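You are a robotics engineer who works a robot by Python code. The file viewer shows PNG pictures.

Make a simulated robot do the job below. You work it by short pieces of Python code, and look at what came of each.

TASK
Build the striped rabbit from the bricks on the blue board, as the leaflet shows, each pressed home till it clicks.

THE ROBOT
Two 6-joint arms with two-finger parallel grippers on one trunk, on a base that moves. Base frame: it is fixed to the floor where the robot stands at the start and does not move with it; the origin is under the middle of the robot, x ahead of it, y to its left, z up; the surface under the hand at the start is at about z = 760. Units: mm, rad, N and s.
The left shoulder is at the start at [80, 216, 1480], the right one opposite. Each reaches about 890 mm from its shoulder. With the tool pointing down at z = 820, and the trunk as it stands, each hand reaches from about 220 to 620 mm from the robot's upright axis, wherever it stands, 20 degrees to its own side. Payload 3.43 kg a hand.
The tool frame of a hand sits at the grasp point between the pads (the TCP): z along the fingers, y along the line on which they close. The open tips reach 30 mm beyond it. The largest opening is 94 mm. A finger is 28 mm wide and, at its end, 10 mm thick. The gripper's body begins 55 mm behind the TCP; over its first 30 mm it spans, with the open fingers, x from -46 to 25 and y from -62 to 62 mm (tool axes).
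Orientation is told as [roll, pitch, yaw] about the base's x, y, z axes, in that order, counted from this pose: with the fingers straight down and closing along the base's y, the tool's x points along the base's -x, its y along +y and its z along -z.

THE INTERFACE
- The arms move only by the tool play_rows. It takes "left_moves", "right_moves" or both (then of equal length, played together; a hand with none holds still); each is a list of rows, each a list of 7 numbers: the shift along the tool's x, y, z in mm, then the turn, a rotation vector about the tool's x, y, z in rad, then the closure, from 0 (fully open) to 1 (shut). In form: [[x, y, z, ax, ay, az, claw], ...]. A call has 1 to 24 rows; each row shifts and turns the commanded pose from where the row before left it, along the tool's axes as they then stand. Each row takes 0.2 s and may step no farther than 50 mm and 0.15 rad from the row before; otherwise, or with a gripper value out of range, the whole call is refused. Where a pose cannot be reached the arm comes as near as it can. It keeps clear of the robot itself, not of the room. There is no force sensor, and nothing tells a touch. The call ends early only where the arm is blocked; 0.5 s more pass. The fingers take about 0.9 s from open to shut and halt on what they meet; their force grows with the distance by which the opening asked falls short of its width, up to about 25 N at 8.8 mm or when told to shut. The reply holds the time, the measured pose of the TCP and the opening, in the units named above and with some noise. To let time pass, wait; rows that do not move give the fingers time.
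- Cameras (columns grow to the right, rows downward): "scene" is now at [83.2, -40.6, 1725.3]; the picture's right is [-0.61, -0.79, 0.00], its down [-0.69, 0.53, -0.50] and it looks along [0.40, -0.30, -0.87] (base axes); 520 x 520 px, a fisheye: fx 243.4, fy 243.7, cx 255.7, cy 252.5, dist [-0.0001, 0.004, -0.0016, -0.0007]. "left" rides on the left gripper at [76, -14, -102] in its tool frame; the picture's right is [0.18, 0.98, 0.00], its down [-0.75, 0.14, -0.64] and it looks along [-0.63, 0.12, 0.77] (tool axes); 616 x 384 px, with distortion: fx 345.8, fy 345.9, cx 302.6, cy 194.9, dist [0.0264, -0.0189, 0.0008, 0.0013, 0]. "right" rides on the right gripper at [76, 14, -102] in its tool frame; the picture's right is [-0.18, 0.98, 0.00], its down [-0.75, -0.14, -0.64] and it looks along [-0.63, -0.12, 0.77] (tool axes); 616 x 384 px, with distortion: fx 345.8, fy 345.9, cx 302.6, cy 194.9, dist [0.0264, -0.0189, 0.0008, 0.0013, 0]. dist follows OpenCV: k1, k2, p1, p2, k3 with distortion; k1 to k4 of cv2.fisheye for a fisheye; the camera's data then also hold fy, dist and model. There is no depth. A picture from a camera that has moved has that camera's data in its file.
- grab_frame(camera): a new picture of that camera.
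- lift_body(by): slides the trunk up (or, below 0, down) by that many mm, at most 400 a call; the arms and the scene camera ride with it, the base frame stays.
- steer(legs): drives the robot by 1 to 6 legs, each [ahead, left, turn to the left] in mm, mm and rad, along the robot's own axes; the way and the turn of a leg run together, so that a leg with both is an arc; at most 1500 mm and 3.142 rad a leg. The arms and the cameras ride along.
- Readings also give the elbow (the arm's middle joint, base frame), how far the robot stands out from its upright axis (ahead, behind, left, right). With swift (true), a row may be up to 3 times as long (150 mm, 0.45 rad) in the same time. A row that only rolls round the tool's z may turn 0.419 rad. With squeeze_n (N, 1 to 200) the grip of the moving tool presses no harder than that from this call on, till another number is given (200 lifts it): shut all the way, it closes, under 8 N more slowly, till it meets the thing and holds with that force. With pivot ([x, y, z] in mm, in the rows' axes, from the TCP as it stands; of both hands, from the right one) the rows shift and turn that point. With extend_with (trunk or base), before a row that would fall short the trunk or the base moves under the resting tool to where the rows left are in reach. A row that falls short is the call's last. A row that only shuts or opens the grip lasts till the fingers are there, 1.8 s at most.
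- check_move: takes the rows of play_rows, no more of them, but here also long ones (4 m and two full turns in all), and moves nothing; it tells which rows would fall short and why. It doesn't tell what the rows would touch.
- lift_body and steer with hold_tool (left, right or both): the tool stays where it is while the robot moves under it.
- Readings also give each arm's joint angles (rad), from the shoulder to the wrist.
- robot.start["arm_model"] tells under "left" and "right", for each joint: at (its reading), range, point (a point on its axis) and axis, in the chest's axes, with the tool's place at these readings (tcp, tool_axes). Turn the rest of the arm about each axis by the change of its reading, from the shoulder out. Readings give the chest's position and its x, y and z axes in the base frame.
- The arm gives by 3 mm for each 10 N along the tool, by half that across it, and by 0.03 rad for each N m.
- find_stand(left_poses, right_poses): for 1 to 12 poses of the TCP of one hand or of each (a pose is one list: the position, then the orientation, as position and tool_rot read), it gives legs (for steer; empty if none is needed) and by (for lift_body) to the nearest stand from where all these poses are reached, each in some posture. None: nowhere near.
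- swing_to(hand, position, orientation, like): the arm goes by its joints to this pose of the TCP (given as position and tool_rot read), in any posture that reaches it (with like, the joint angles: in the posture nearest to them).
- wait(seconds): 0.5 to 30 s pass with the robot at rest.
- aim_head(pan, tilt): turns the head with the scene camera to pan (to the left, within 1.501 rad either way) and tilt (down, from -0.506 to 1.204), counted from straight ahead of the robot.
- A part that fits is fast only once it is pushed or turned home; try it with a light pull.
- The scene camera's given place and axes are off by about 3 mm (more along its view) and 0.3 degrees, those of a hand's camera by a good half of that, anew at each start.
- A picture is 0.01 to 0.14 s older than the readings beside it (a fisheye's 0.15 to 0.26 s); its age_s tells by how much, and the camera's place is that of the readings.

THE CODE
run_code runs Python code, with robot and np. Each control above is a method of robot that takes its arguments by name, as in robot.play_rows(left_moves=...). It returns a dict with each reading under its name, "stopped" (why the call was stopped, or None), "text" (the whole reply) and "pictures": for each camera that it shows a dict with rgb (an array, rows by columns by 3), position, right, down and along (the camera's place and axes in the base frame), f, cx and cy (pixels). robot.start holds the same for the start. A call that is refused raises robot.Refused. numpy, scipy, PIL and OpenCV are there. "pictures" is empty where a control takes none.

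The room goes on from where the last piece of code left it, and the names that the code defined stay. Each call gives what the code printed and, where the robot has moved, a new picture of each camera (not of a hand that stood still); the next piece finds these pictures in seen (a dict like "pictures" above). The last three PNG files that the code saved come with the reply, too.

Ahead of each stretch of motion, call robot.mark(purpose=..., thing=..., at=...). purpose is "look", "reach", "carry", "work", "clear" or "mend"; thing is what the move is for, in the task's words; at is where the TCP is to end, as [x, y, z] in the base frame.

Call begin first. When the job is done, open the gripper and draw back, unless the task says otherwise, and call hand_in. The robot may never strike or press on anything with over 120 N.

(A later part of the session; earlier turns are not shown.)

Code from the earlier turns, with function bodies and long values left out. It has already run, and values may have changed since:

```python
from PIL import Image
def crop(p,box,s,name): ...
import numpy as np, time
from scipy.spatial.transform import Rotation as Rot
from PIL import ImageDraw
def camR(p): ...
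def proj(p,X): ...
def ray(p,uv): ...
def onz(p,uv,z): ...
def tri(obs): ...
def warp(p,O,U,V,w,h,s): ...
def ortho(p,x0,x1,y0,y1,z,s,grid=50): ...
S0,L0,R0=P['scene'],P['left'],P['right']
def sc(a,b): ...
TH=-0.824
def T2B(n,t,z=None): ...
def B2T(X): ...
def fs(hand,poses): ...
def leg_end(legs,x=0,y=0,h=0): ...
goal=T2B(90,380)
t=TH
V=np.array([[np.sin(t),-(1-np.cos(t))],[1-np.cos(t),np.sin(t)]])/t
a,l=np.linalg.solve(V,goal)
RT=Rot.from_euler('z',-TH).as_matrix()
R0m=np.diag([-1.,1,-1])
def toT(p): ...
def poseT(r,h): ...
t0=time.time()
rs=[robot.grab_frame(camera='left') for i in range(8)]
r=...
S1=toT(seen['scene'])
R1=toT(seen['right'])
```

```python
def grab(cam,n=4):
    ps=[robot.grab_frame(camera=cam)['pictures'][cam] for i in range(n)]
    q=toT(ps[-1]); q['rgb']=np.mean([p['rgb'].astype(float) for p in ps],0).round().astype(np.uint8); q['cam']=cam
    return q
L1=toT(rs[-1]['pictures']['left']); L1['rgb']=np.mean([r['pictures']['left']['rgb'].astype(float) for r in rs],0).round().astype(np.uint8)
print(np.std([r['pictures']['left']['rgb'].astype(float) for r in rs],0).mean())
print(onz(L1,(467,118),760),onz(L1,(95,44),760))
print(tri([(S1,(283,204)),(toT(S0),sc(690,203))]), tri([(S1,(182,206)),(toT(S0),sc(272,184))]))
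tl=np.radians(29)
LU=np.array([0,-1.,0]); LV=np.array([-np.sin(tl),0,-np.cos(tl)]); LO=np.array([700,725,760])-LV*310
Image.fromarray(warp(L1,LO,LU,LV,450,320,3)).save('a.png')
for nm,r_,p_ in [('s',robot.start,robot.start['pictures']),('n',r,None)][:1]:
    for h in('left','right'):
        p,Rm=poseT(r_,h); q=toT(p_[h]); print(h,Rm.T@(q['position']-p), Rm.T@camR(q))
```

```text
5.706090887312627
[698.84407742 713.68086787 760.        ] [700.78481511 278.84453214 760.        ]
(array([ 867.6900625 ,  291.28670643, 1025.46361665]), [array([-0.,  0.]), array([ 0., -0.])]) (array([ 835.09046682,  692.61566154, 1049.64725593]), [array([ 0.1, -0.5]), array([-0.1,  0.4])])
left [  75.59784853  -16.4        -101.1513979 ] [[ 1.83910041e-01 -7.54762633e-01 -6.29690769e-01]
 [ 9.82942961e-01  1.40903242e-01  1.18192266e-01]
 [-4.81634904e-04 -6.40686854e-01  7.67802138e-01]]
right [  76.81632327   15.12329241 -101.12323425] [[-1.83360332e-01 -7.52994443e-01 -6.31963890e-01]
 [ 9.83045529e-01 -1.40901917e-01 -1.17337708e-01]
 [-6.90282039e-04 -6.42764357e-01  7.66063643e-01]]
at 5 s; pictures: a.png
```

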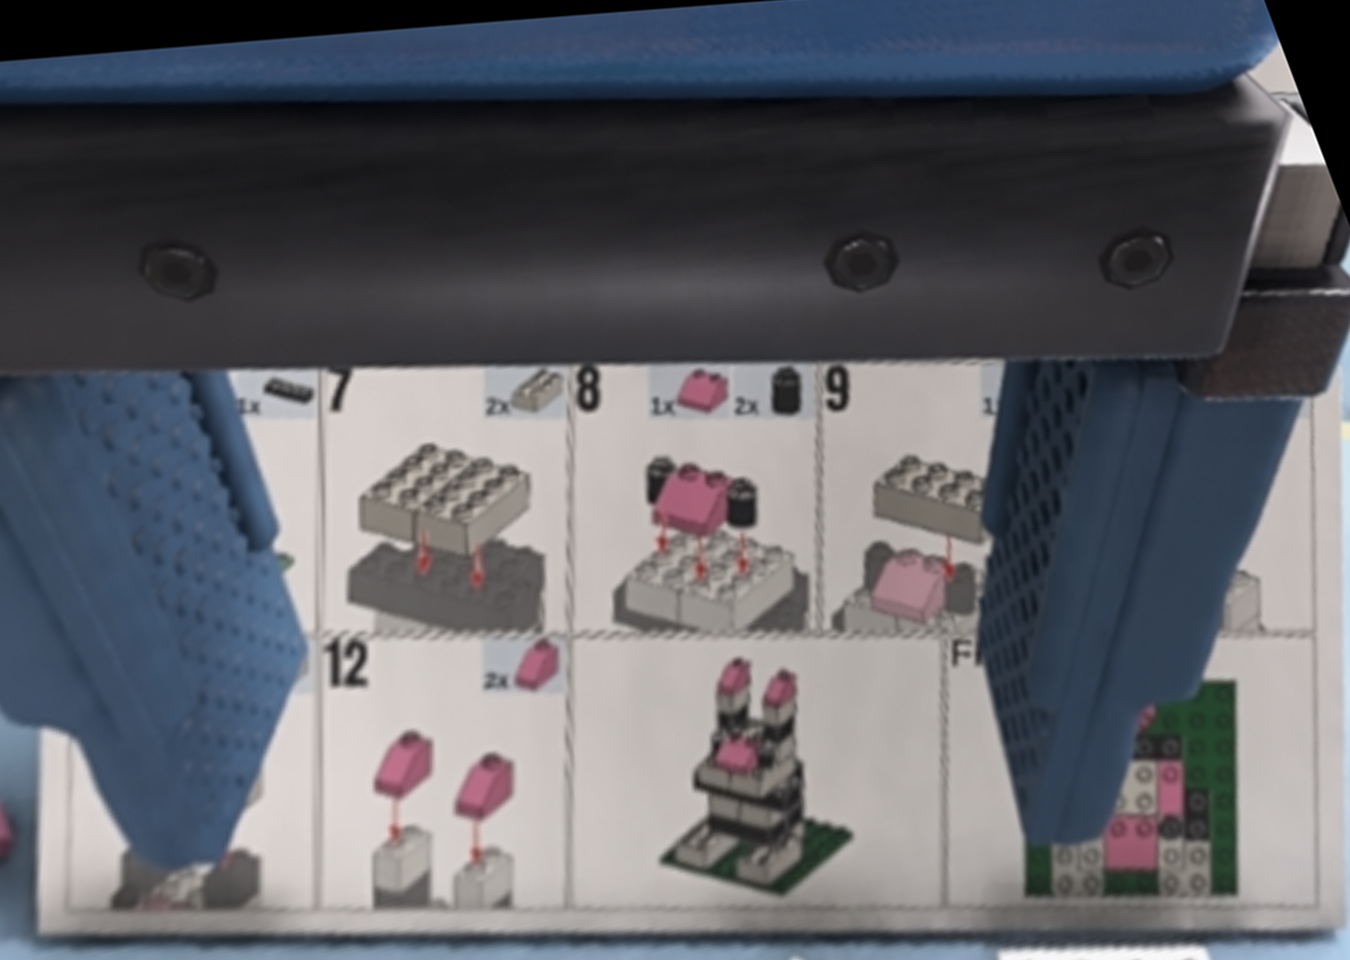

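```python
AM=robot.start['arm_model']
ST={'r':r}
last=robot.start
def Rtool(yaw=0,pitch=0,roll=0): return Rot.from_euler('xyz',[roll,pitch,yaw]).as_matrix()@R0m
CAMP={'left':np.array([76.,-14,-102]),'right':np.array([76.,14,-102])}
def fk(h,q,chest=np.zeros(3),Rc=np.eye(3)):
    m=AM[h]; Rr=np.eye(3); t=np.zeros(3); pts=[]
    for i in range(7):
        ax=np.array(m['axis'][i]); pt=np.array(m['point'][i]); pts.append(chest+Rc@(Rr@pt+t))
        if np.linalg.norm(ax)<.5: continue
        Ri=Rot.from_rotvec(ax/np.linalg.norm(ax)*(q[i]-m['at'][i])).as_matrix()
        t=t+Rr@(pt-Ri@pt); Rr=Rr@Ri
    return chest+Rc@(Rr@np.array(m['tcp'])+t), Rc@Rr@np.array(m['tool_axes']).T, pts
from scipy.optimize import least_squares
def ik(h,p,Rm,chest,Rc=np.eye(3),q0=None):
    m=AM[h]; idx=[0,1,3,4,5,6]; lo=np.array(m['range'])[idx,0]; hi=np.array(m['range'])[idx,1]
    q0=np.array(m['at'] if q0 is None else q0)
    def f(x):
        q=np.zeros(7);q[idx]=x; a,b,_=fk(h,q,chest,Rc)
        return np.r_[a-p,200*Rot.from_matrix(b@Rm.T).as_rotvec()]
    s=least_squares(f,np.clip(q0[idx],lo+1e-3,hi-1e-3),bounds=(lo,hi))
    q=np.zeros(7);q[idx]=s.x
    return q,np.linalg.norm(s.fun)
def chestT(r): return RT@np.array(r['chest position']), RT@np.array(r['chest axes']).T
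def rpyT(Rm): return Rot.from_matrix(Rm@R0m).as_euler('xyz')
# current commanded poses
cmd={'left':[RT@np.array([777.3,-120.6,1048.5]),Rtool(-0.803-TH)],'right':[RT@np.array([449.8,-430.5,1050.6]),Rtool(-0.803-TH)]}
grip={'left':0.0,'right':0.0}
def path_rows(start,g0,wps,n=None,vmax=45,wmax=0.14):
    """wps: list of (p,R,g[,step]); returns list of absolute (p,R,g)"""
    out=[]; p0,Ra=start; ga=g0
    for w in wps:
        p1,Rb,gb=np.asarray(w[0],float),w[1],w[2]; st=w[3] if len(w)>3 else vmax
        if gb is None: gb=ga
        rv=Rot.from_matrix(Ra.T@Rb).as_rotvec()
        k=max(1,int(np.ceil(np.linalg.norm(p1-p0)/st-1e-6)),int(np.ceil(np.linalg.norm(rv)/wmax-1e-6)),n or 0)
        for i in range(1,k+1):
            s=i/k; out.append((p0+(p1-p0)*s,Ra@Rot.from_rotvec(rv*s).as_matrix(),ga+(gb-ga)*s))
        p0,Ra,ga=p1,Rb,gb
    return out
def rel(start,ab):
    rows=[];p,Ra=start
    for p1,Rb,g in ab:
        rows.append([float(v) for v in np.r_[Ra.T@(p1-p),Rot.from_matrix(Ra.T@Rb).as_rotvec(),np.clip(g,0,1)]]); p,Ra=p1,Rb
    return rows
def report(r,hs):
    for h in hs:
        p,Rm=poseT(r,h)
        print(h,'T',p.round(1),'rpy',rpyT(Rm).round(3),'err',(p-cmd[h][0]).round(1),'w',r[h+'_gripper_width'],'q',r[h+'_joint angles'])
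    print(' t',r['time'],'chest',chestT(r)[0].round(1),'stopped',r['stopped'])
def play(ab,quiet=False,**kw):
    n=max(len(v) for v in ab.values())
    ab={h:v+[v[-1]]*(n-len(v)) for h,v in ab.items()}
    for i in range(0,n,24):
        args={h+'_moves':rel(cmd[h],v[i:i+24]) for h,v in ab.items()}
        r=robot.play_rows(**args,**kw); ST['r']=r
        for h,v in ab.items():
            e=v[i:i+24][-1]; cmd[h]=[e[0].copy(),e[1].copy()]; grip[h]=e[2]
        if r['stopped']:
            print('STOPPED',r['text']); report(r,ab); raise RuntimeError('stopped')
    if not quiet: report(r,ab)
    return r
def check(ab):
    n=max(len(v) for v in ab.values())
    ab={h:v+[v[-1]]*(n-len(v)) for h,v in ab.items()}
    return robot.check_move(**{h+'_moves':rel(cmd[h],v[:24]) for h,v in ab.items()})
def mark(purpose,thing,p): robot.mark(purpose=purpose,thing=thing,at=[round(float(v),1) for v in RT.T@np.asarray(p,float)])
LN=np.array([-np.cos(tl),0,np.sin(tl)])
def leafpose(h,t,up,D):
    X=np.array([700,t,760])-LV*up; Rm=Rtool(0,-np.radians(33.5))
    return X+LN*D-Rm@CAMP[h],Rm
pl,Rl=leafpose('left',600,195,260); pr,Rr=leafpose('right',385,195,260)
print(pl,pr)
ab={'left':path_rows(cmd['left'],0,[(pl,Rl,0)],n=9),'right':path_rows(cmd['right'],0,[(pr,Rr,0)],n=9)}
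c=check(ab); print(c['text']); print(c.keys())
```

```text
[ 686.80964707  614.         1013.49220119] [ 686.80964707  371.         1013.49220119]
every row is in reach
dict_keys(['stopped', 'text', 'every row is in reach', 'pictures'])
at 5 s; pictures: scene
```

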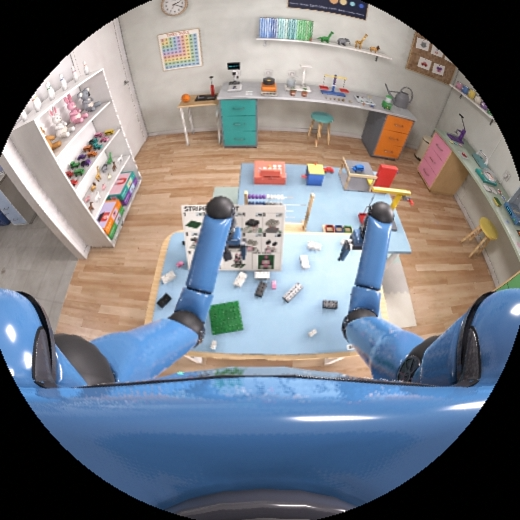

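```python
mark('look','leaflet',pl)
r=play(ab)
L2=grab('left',8);R2=grab('right',8)
for h,q in(('left',L2),('right',R2)):
    p,Rm=cmd[h]; print(h,(Rm.T@(q['position']-p)).round(2),(Rm.T@camR(q)).round(4).tolist())
Image.fromarray(warp(L2,LO,LU,LV,280,270,5)).save('a.png')
Image.fromarray(warp(R2,LO+LU*190,LU,LV,270,280,5)).save('b.png')
```

```text
left T [ 684.9  613.2 1013.6] rpy [-0.003 -0.582  0.002] err [-1.9 -0.8  0.1] w 94.1 q [0.005, 0.169, 0.0, 1.695, 0.014, -1.281, -0.024]
right T [ 686.   372.2 1014.5] rpy [-0.005 -0.583  0.003] err [-0.8  1.2  1. ] w 93.9 q [-0.44, 0.276, 0.0, 1.553, -0.258, -1.304, 0.461]
 t 7.5 chest [  86.   385.9 1479.3] stopped None
left [  76.37  -15.32 -102.24] [[0.186, -0.7543, -0.6296], [0.9825, 0.1416, 0.1206], [-0.0018, -0.641, 0.7675]]
right [  76.32   14.84 -104.73] [[-0.18, -0.755, -0.6305], [0.9837, -0.1365, -0.1173], [0.0026, -0.6413, 0.7673]]
at 7 s; pictures: scene, right, left, a.png, b.png
```

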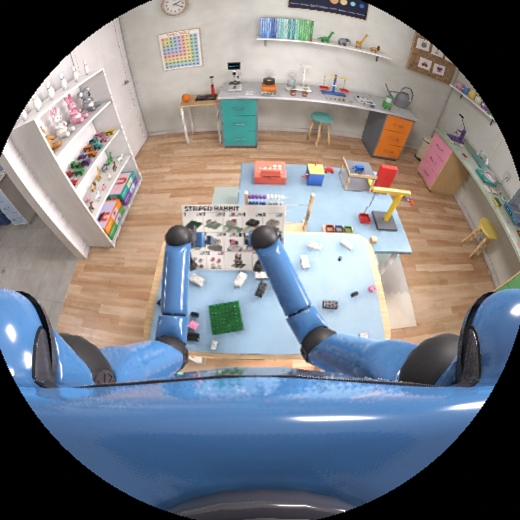

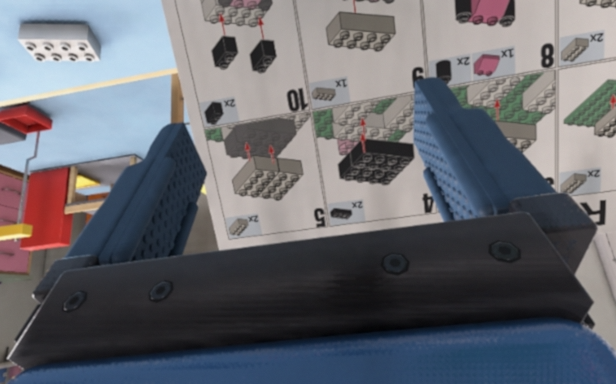

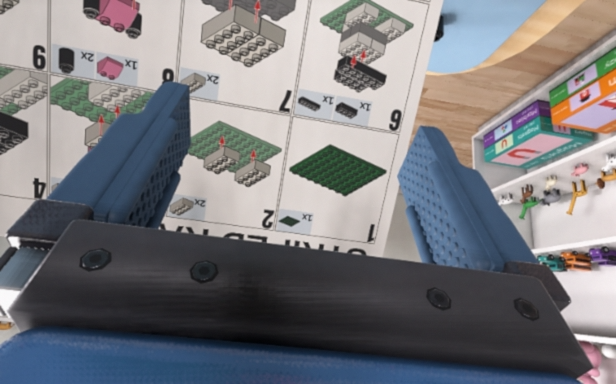

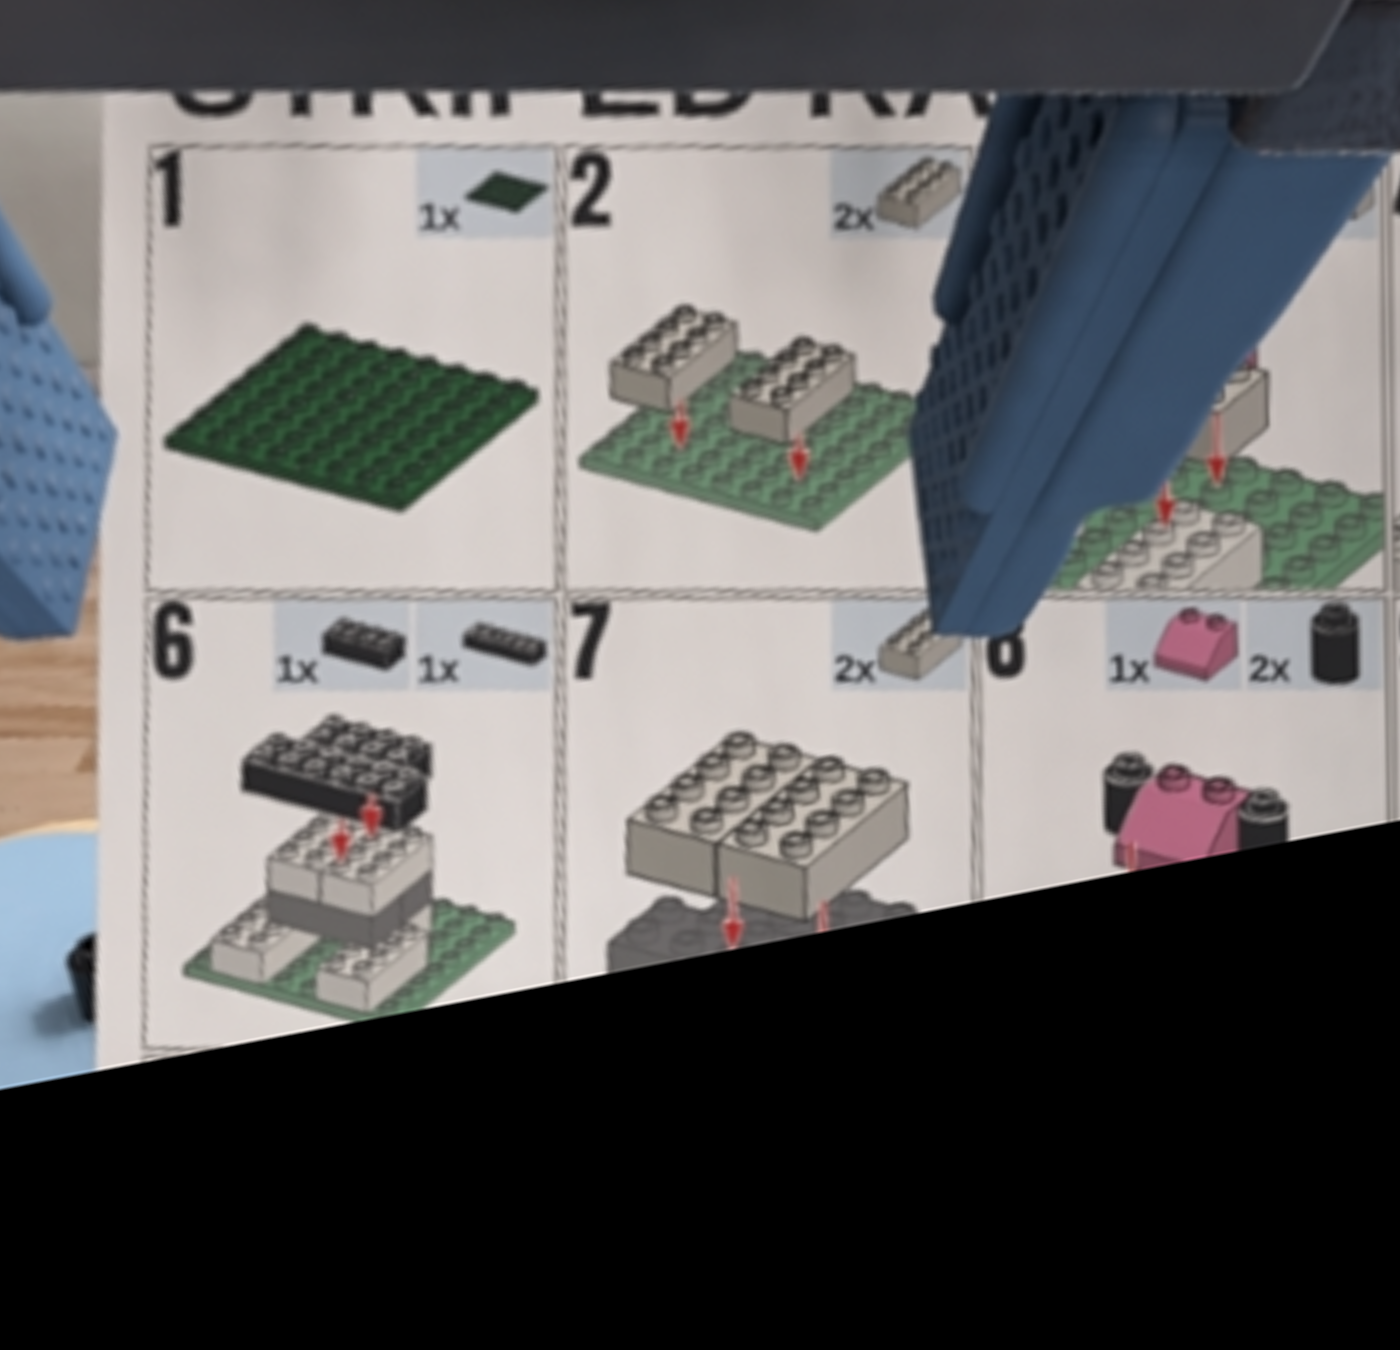

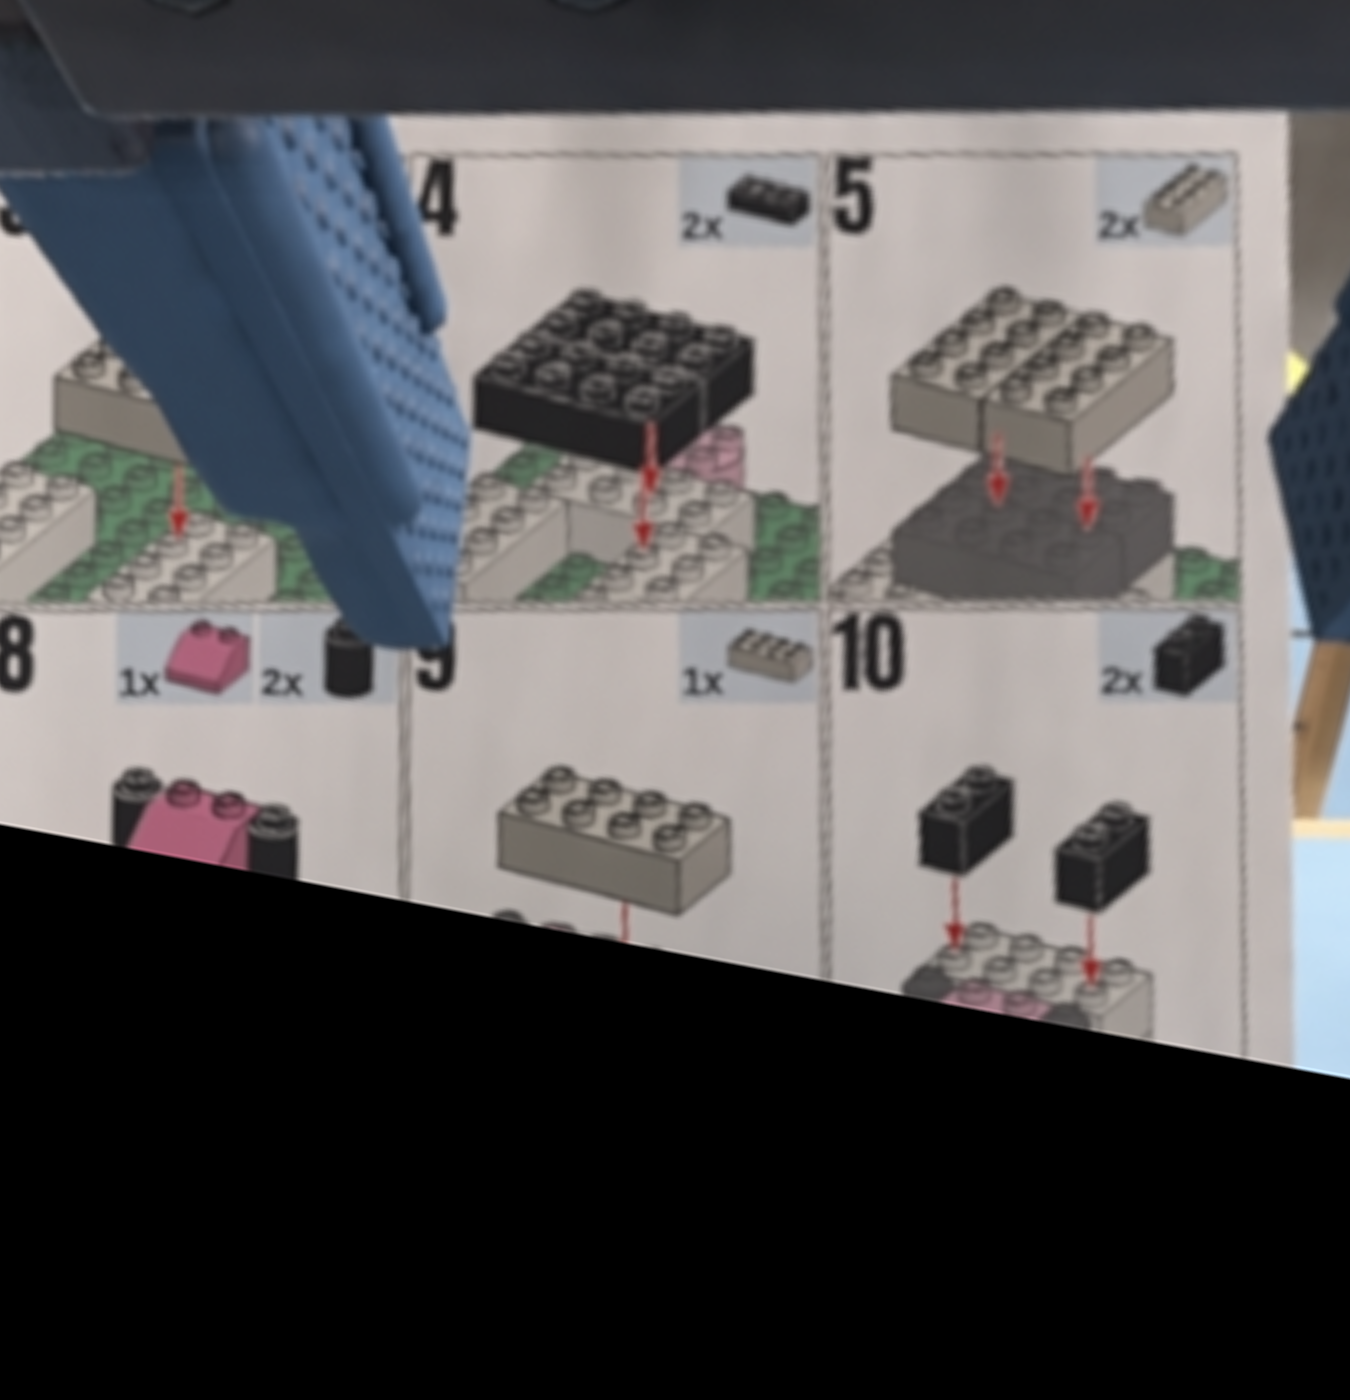

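```python
pl,Rl=leafpose('left',505,205,235); pr,Rr=leafpose('right',368,72,235)
ab={'left':path_rows(cmd['left'],0,[(pl,Rl,0)],n=4),'right':path_rows(cmd['right'],0,[(pr,Rr,0)],n=4)}
c=check(ab); print(c['text'],pl,pr)
if 'every row' in c['text']:
    mark('look','leaflet',pl)
    r=play(ab)
    L3=grab('left',8);R3=grab('right',8)
    for h,q in(('left',L3),('right',R3)):
        p,Rm=cmd[h]; print(h,(Rm.T@(q['position']-p)).round(2),(Rm.T@camR(q)).round(4).tolist())
    Image.fromarray(warp(L3,LO+LU*100+LV*15,LU,LV,200,190,7)).save('a.png')
    Image.fromarray(warp(R3,LO+LU*240+LV*125,LU,LV,200,185,7)).save('b.png')
```

```text
every row is in reach [ 713.52323595  519.         1010.11815775] [649.04355646 354.         893.7937367 ]
left T [ 712.   518.3 1007.4] rpy [-0.003 -0.582  0.002] err [-1.6 -0.7 -2.7] w 94.1 q [-0.211, 0.262, 0.0, 1.552, -0.11, -1.241, 0.197]
right T [645.7 355.6 893.2] rpy [-0.003 -0.583  0.003] err [-3.3  1.6 -0.6] w 93.9 q [-0.447, 0.164, 0.0, 1.321, -0.307, -0.977, 0.571]
 t 9.3 chest [  86.2  385.3 1479.3] stopped None
left [  77.52  -16.03 -101.06] [[0.1863, -0.7544, -0.6295], [0.9825, 0.1419, 0.1206], [-0.0016, -0.6409, 0.7676]]
right [  77.64   14.82 -102.36] [[-0.1812, -0.7564, -0.6286], [0.9835, -0.1378, -0.1177], [0.0024, -0.6395, 0.7688]]
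at 9 s; pictures: scene, right, left, a.png, b.png
```

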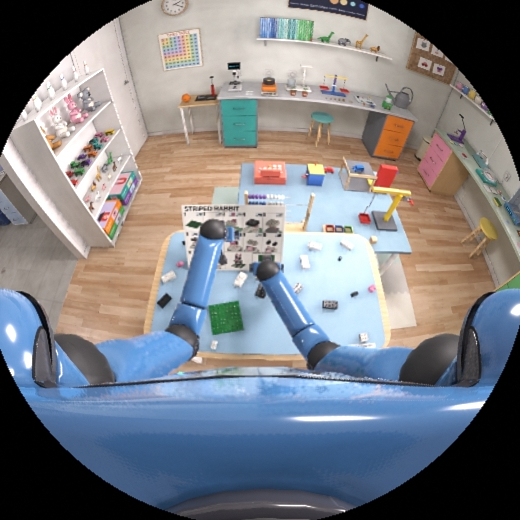

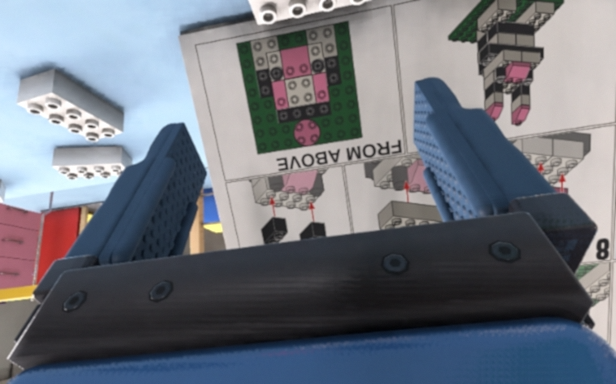

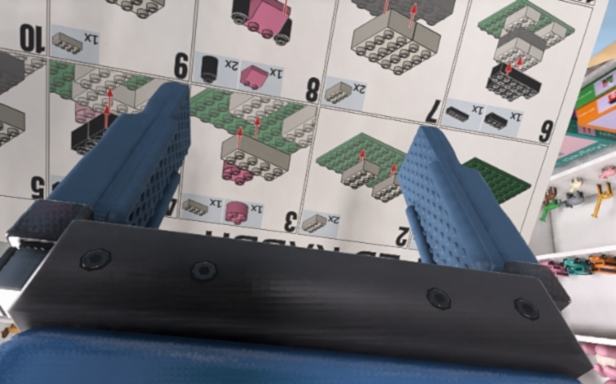

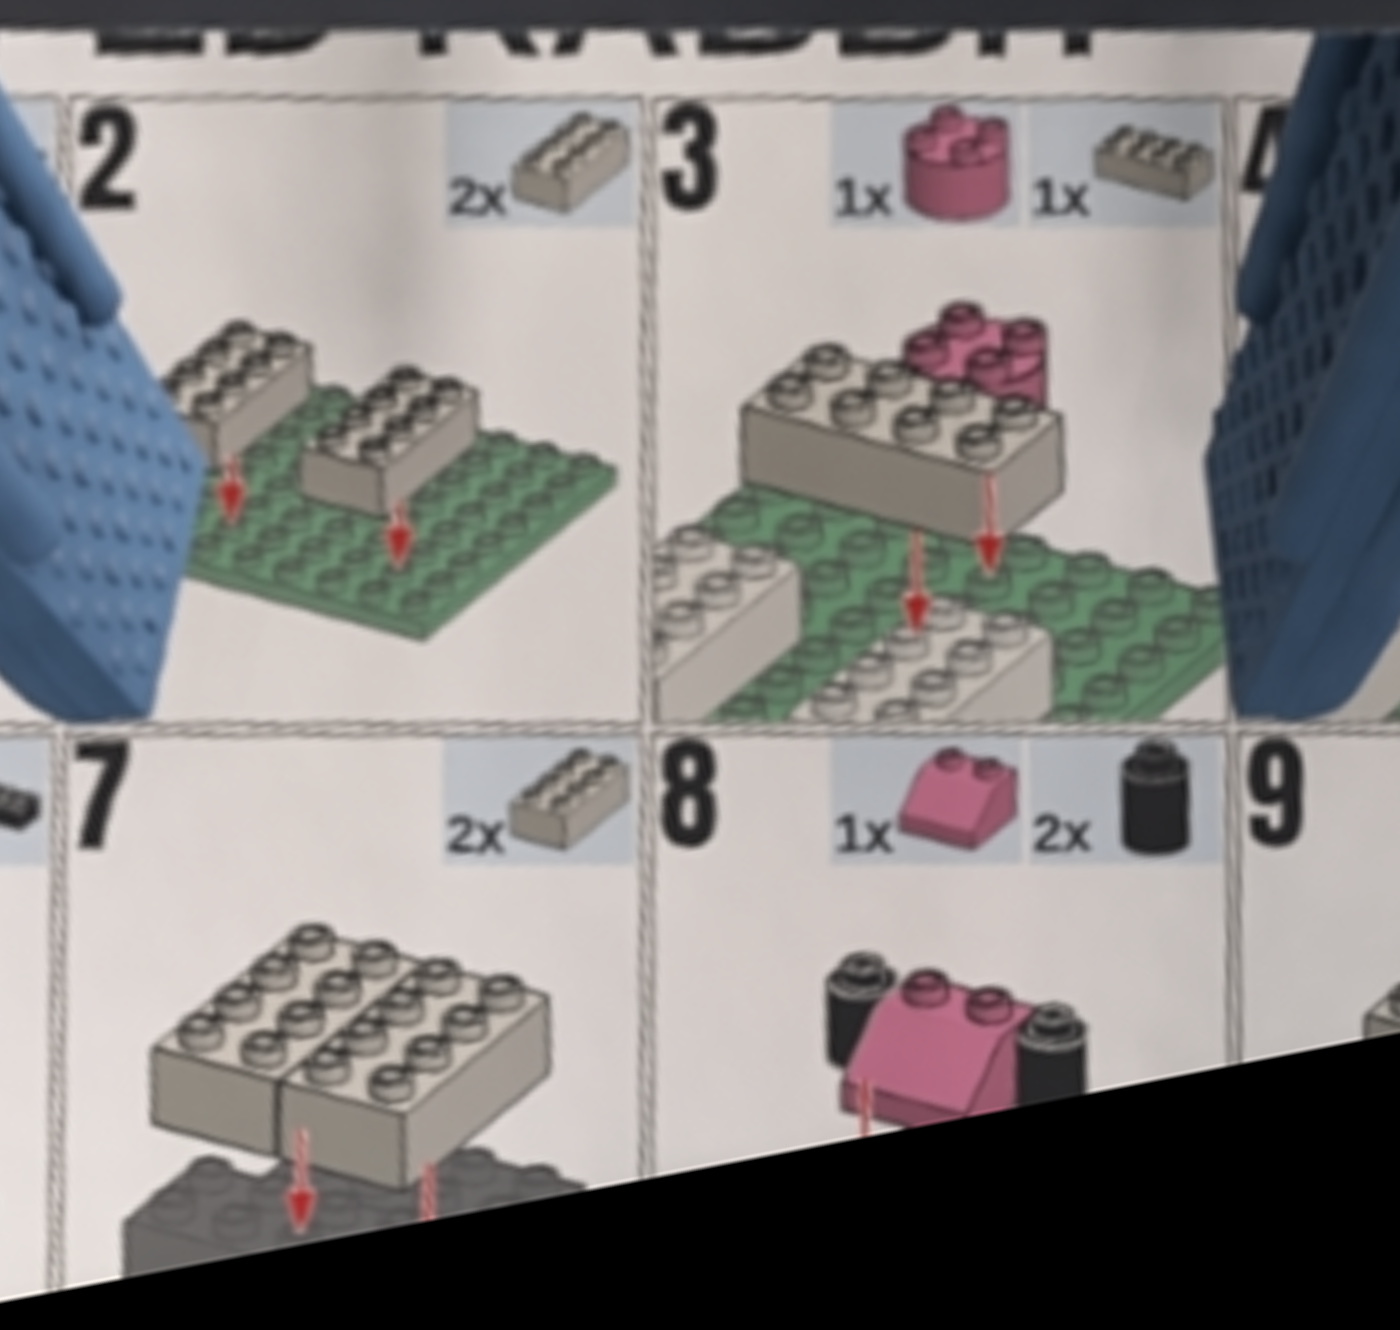

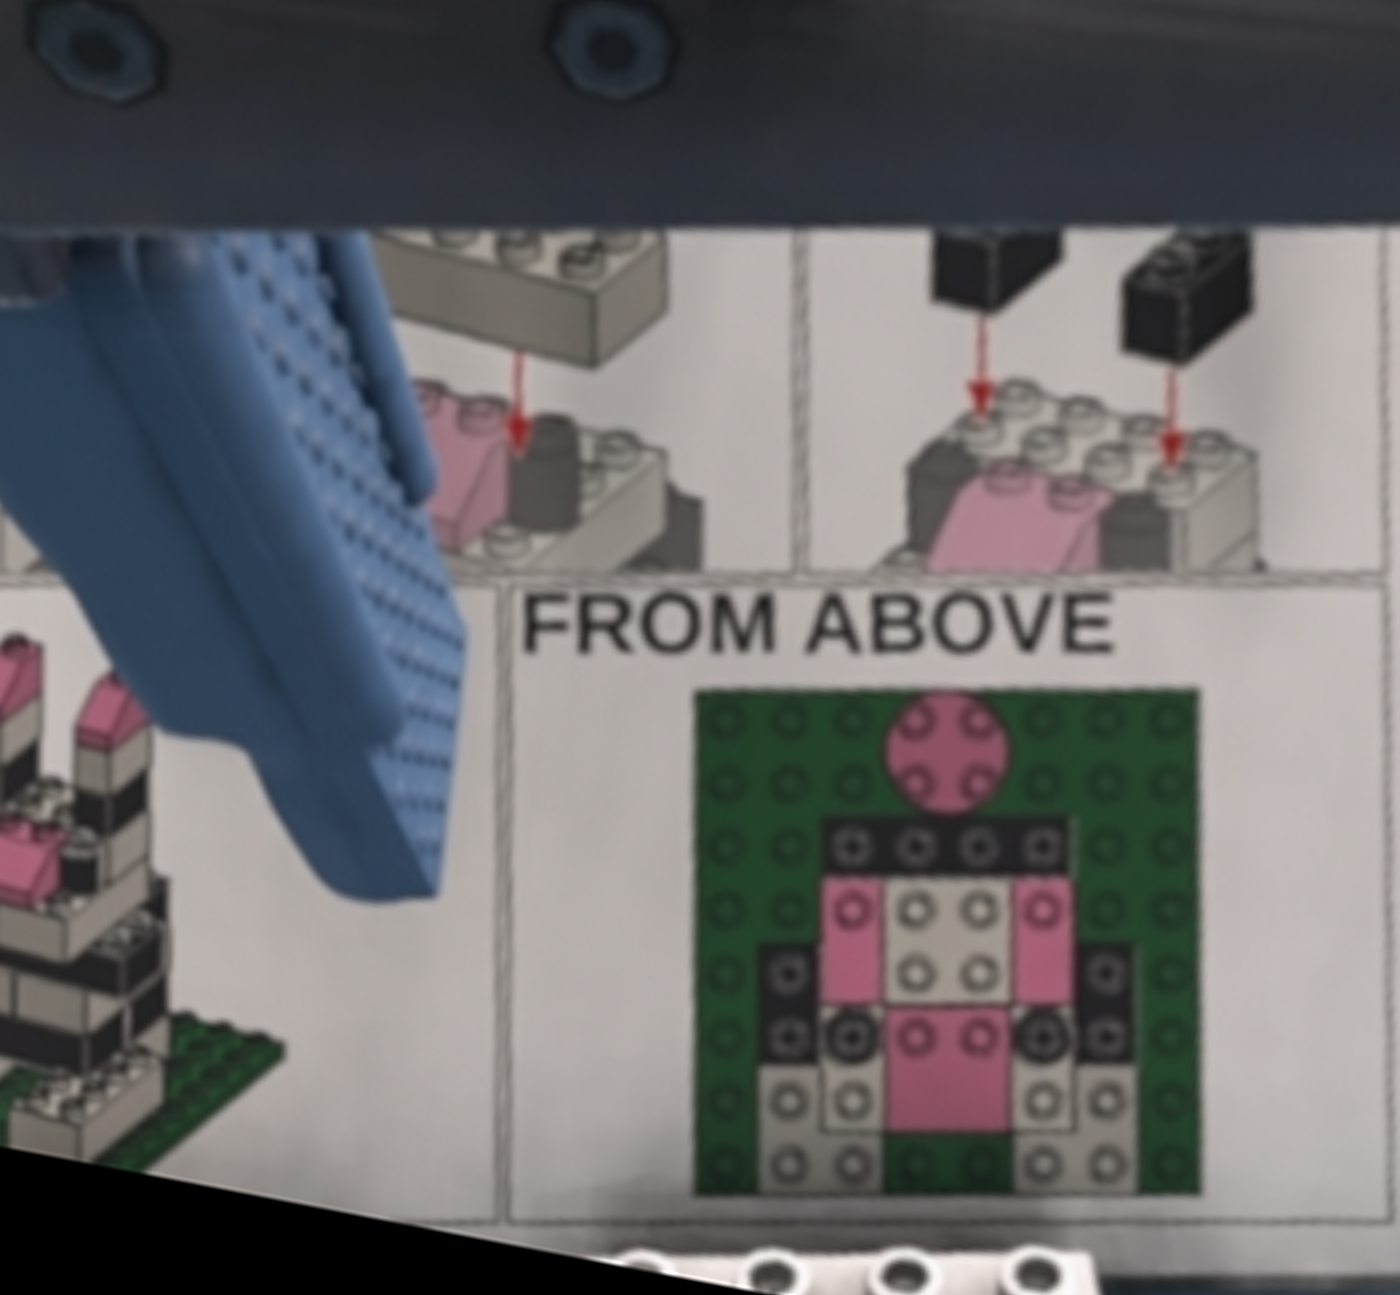

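```python
S3=grab('scene',10)
ortho(S3,300,950,-230,880,775,1.35).save('a.png')
L0T,R0T,S0T=toT(L0),toT(R0),toT(S0)
im=Image.new('RGB',(1500,900))
im.paste(ortho(L0T,330,560,480,830,779,2.2),(0,0)); im.paste(ortho(L1,500,900,560,880,779,2.2),(780,0))
im.save('b.png')
im=Image.new('RGB',(1500,900))
im.paste(ortho(R1,520,930,-220,230,779,2.2),(0,0)); im.paste(ortho(L1,560,760,250,520,779,1.85),(1000,0)); im.save('c.png')
```

```text
at 9 s; pictures: a.png, b.png, c.png
```

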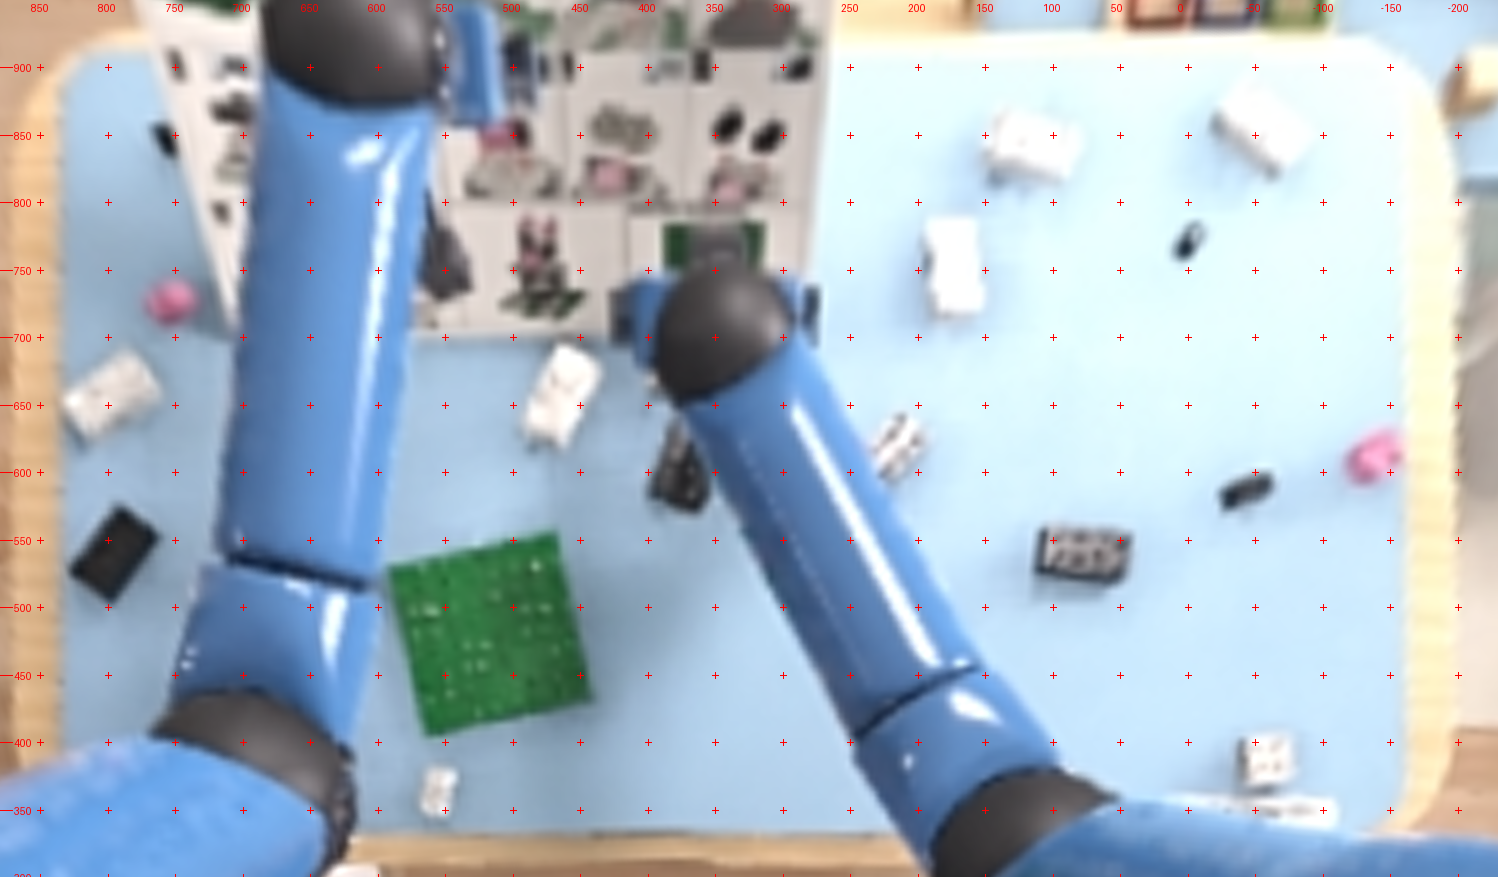

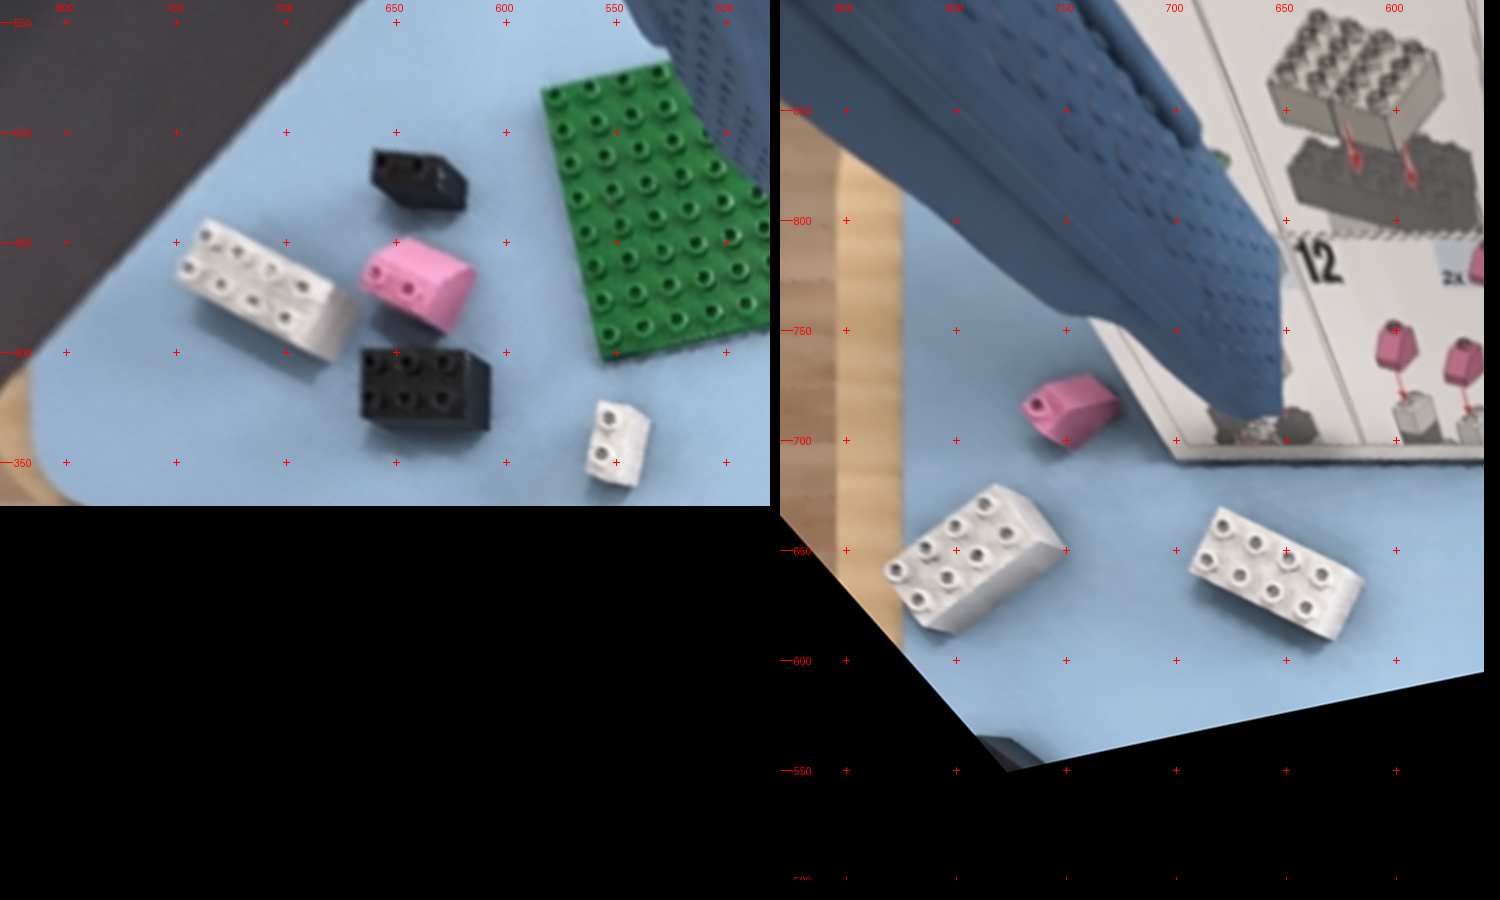

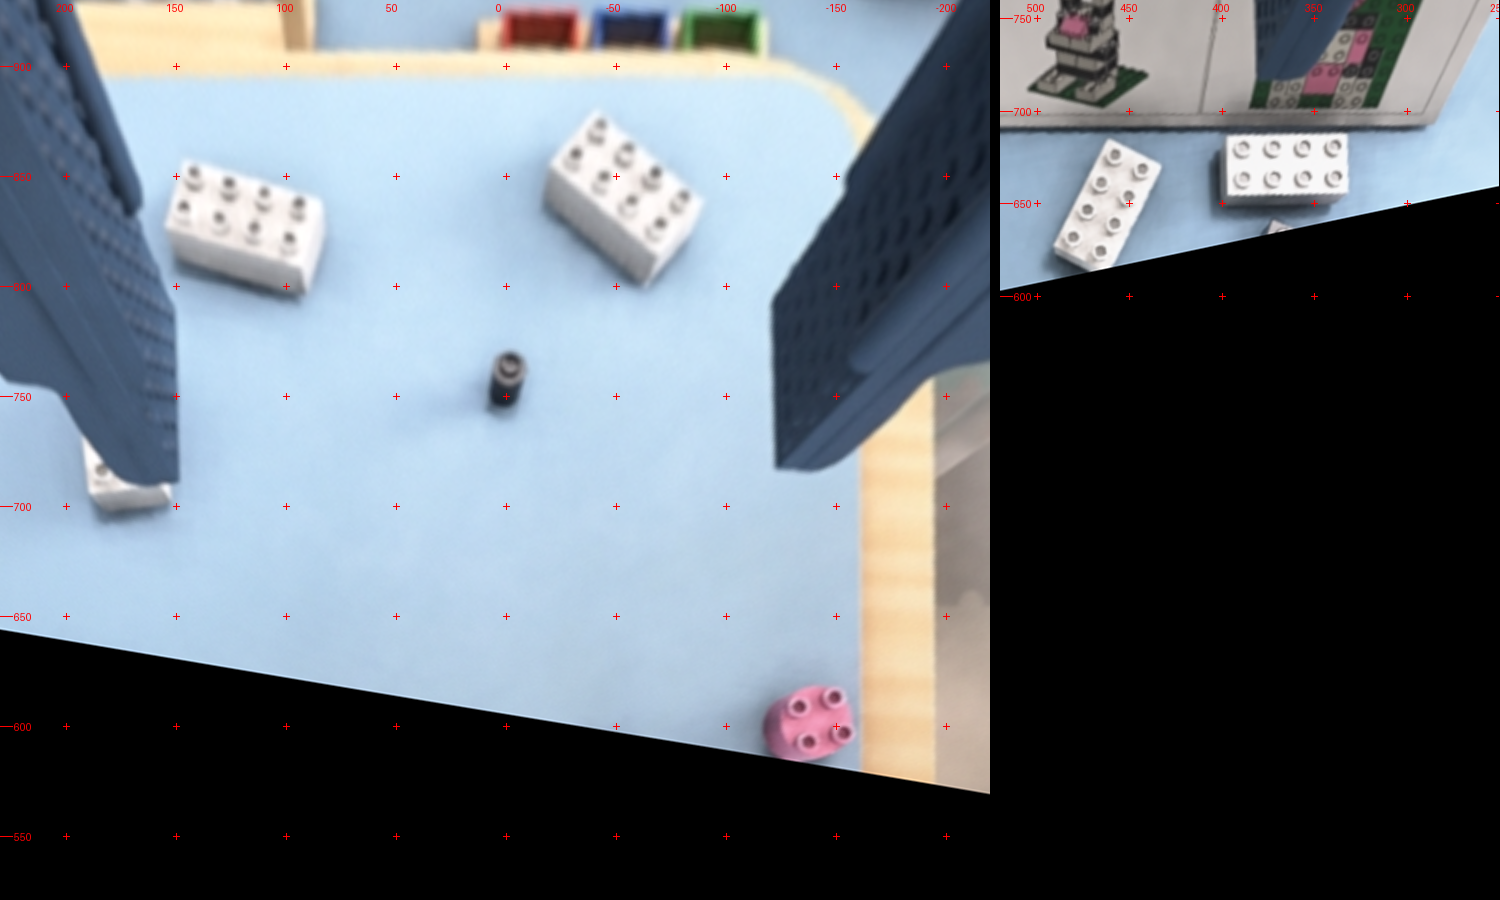

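```python
CAMR={}
for h,qs in(('left',(L2,L3)),('right',(R2,R3))):
    pass
# nominal mount axes from the start (tool straight down)
def mount(h):
    s=1 if h=='left' else -1
    z=np.array([-0.6305,0.118*s,0.767]); x=np.array([0.184*s,0.9829,0.0]); z/=np.linalg.norm(z); x-=z*(x@z); x/=np.linalg.norm(x)
    return np.c_[x,np.cross(z,x),z]
CAMR={h:mount(h) for h in('left','right')}
def toolcam(q,h,dp=(0,0,0)):
    o=dict(q); o['position']=CAMP[h]+dp; o['right'],o['down'],o['along']=CAMR[h].T; return o
im=Image.new('RGB',(1600,800)); d=ImageDraw.Draw(im)
k=0
for h,q in(('left',L3),('right',R3)):
    tc=toolcam(q,h)
    for y in(47,-47):
        a=Image.fromarray(np.clip(warp(tc,[-25,y,-55],[1,0,0],[0,0,1],50,100,8)*1.5,0,255).astype(np.uint8)); im.paste(a,(k*400,0))
        for x in range(-20,21,10):
            for z in range(-50,41,10):
                u,v=k*400+(x+25)*8,(z+55)*8; d.line([(u-3,v),(u+3,v)],fill='red');d.line([(u,v-3),(u,v+3)],fill='red')
                if x==-20: d.text((u-35,v-5),str(z),fill='yellow')
        d.text((k*400+180,5),f'{h} y={y}',fill='yellow'); k+=1
im.save('a.png')
im=Image.new('RGB',(1500,750))
im.paste(Image.fromarray(R3['rgb']).crop((0,50,150,200)).resize((750,750),Image.BICUBIC),(0,0))
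im.paste(Image.fromarray(R3['rgb']).crop((420,0,570,150)).rotate(190,Image.BICUBIC).resize((750,750),Image.BICUBIC),(750,0)); im.save('b.png')
```

```text
at 9 s; pictures: a.png, b.png
```

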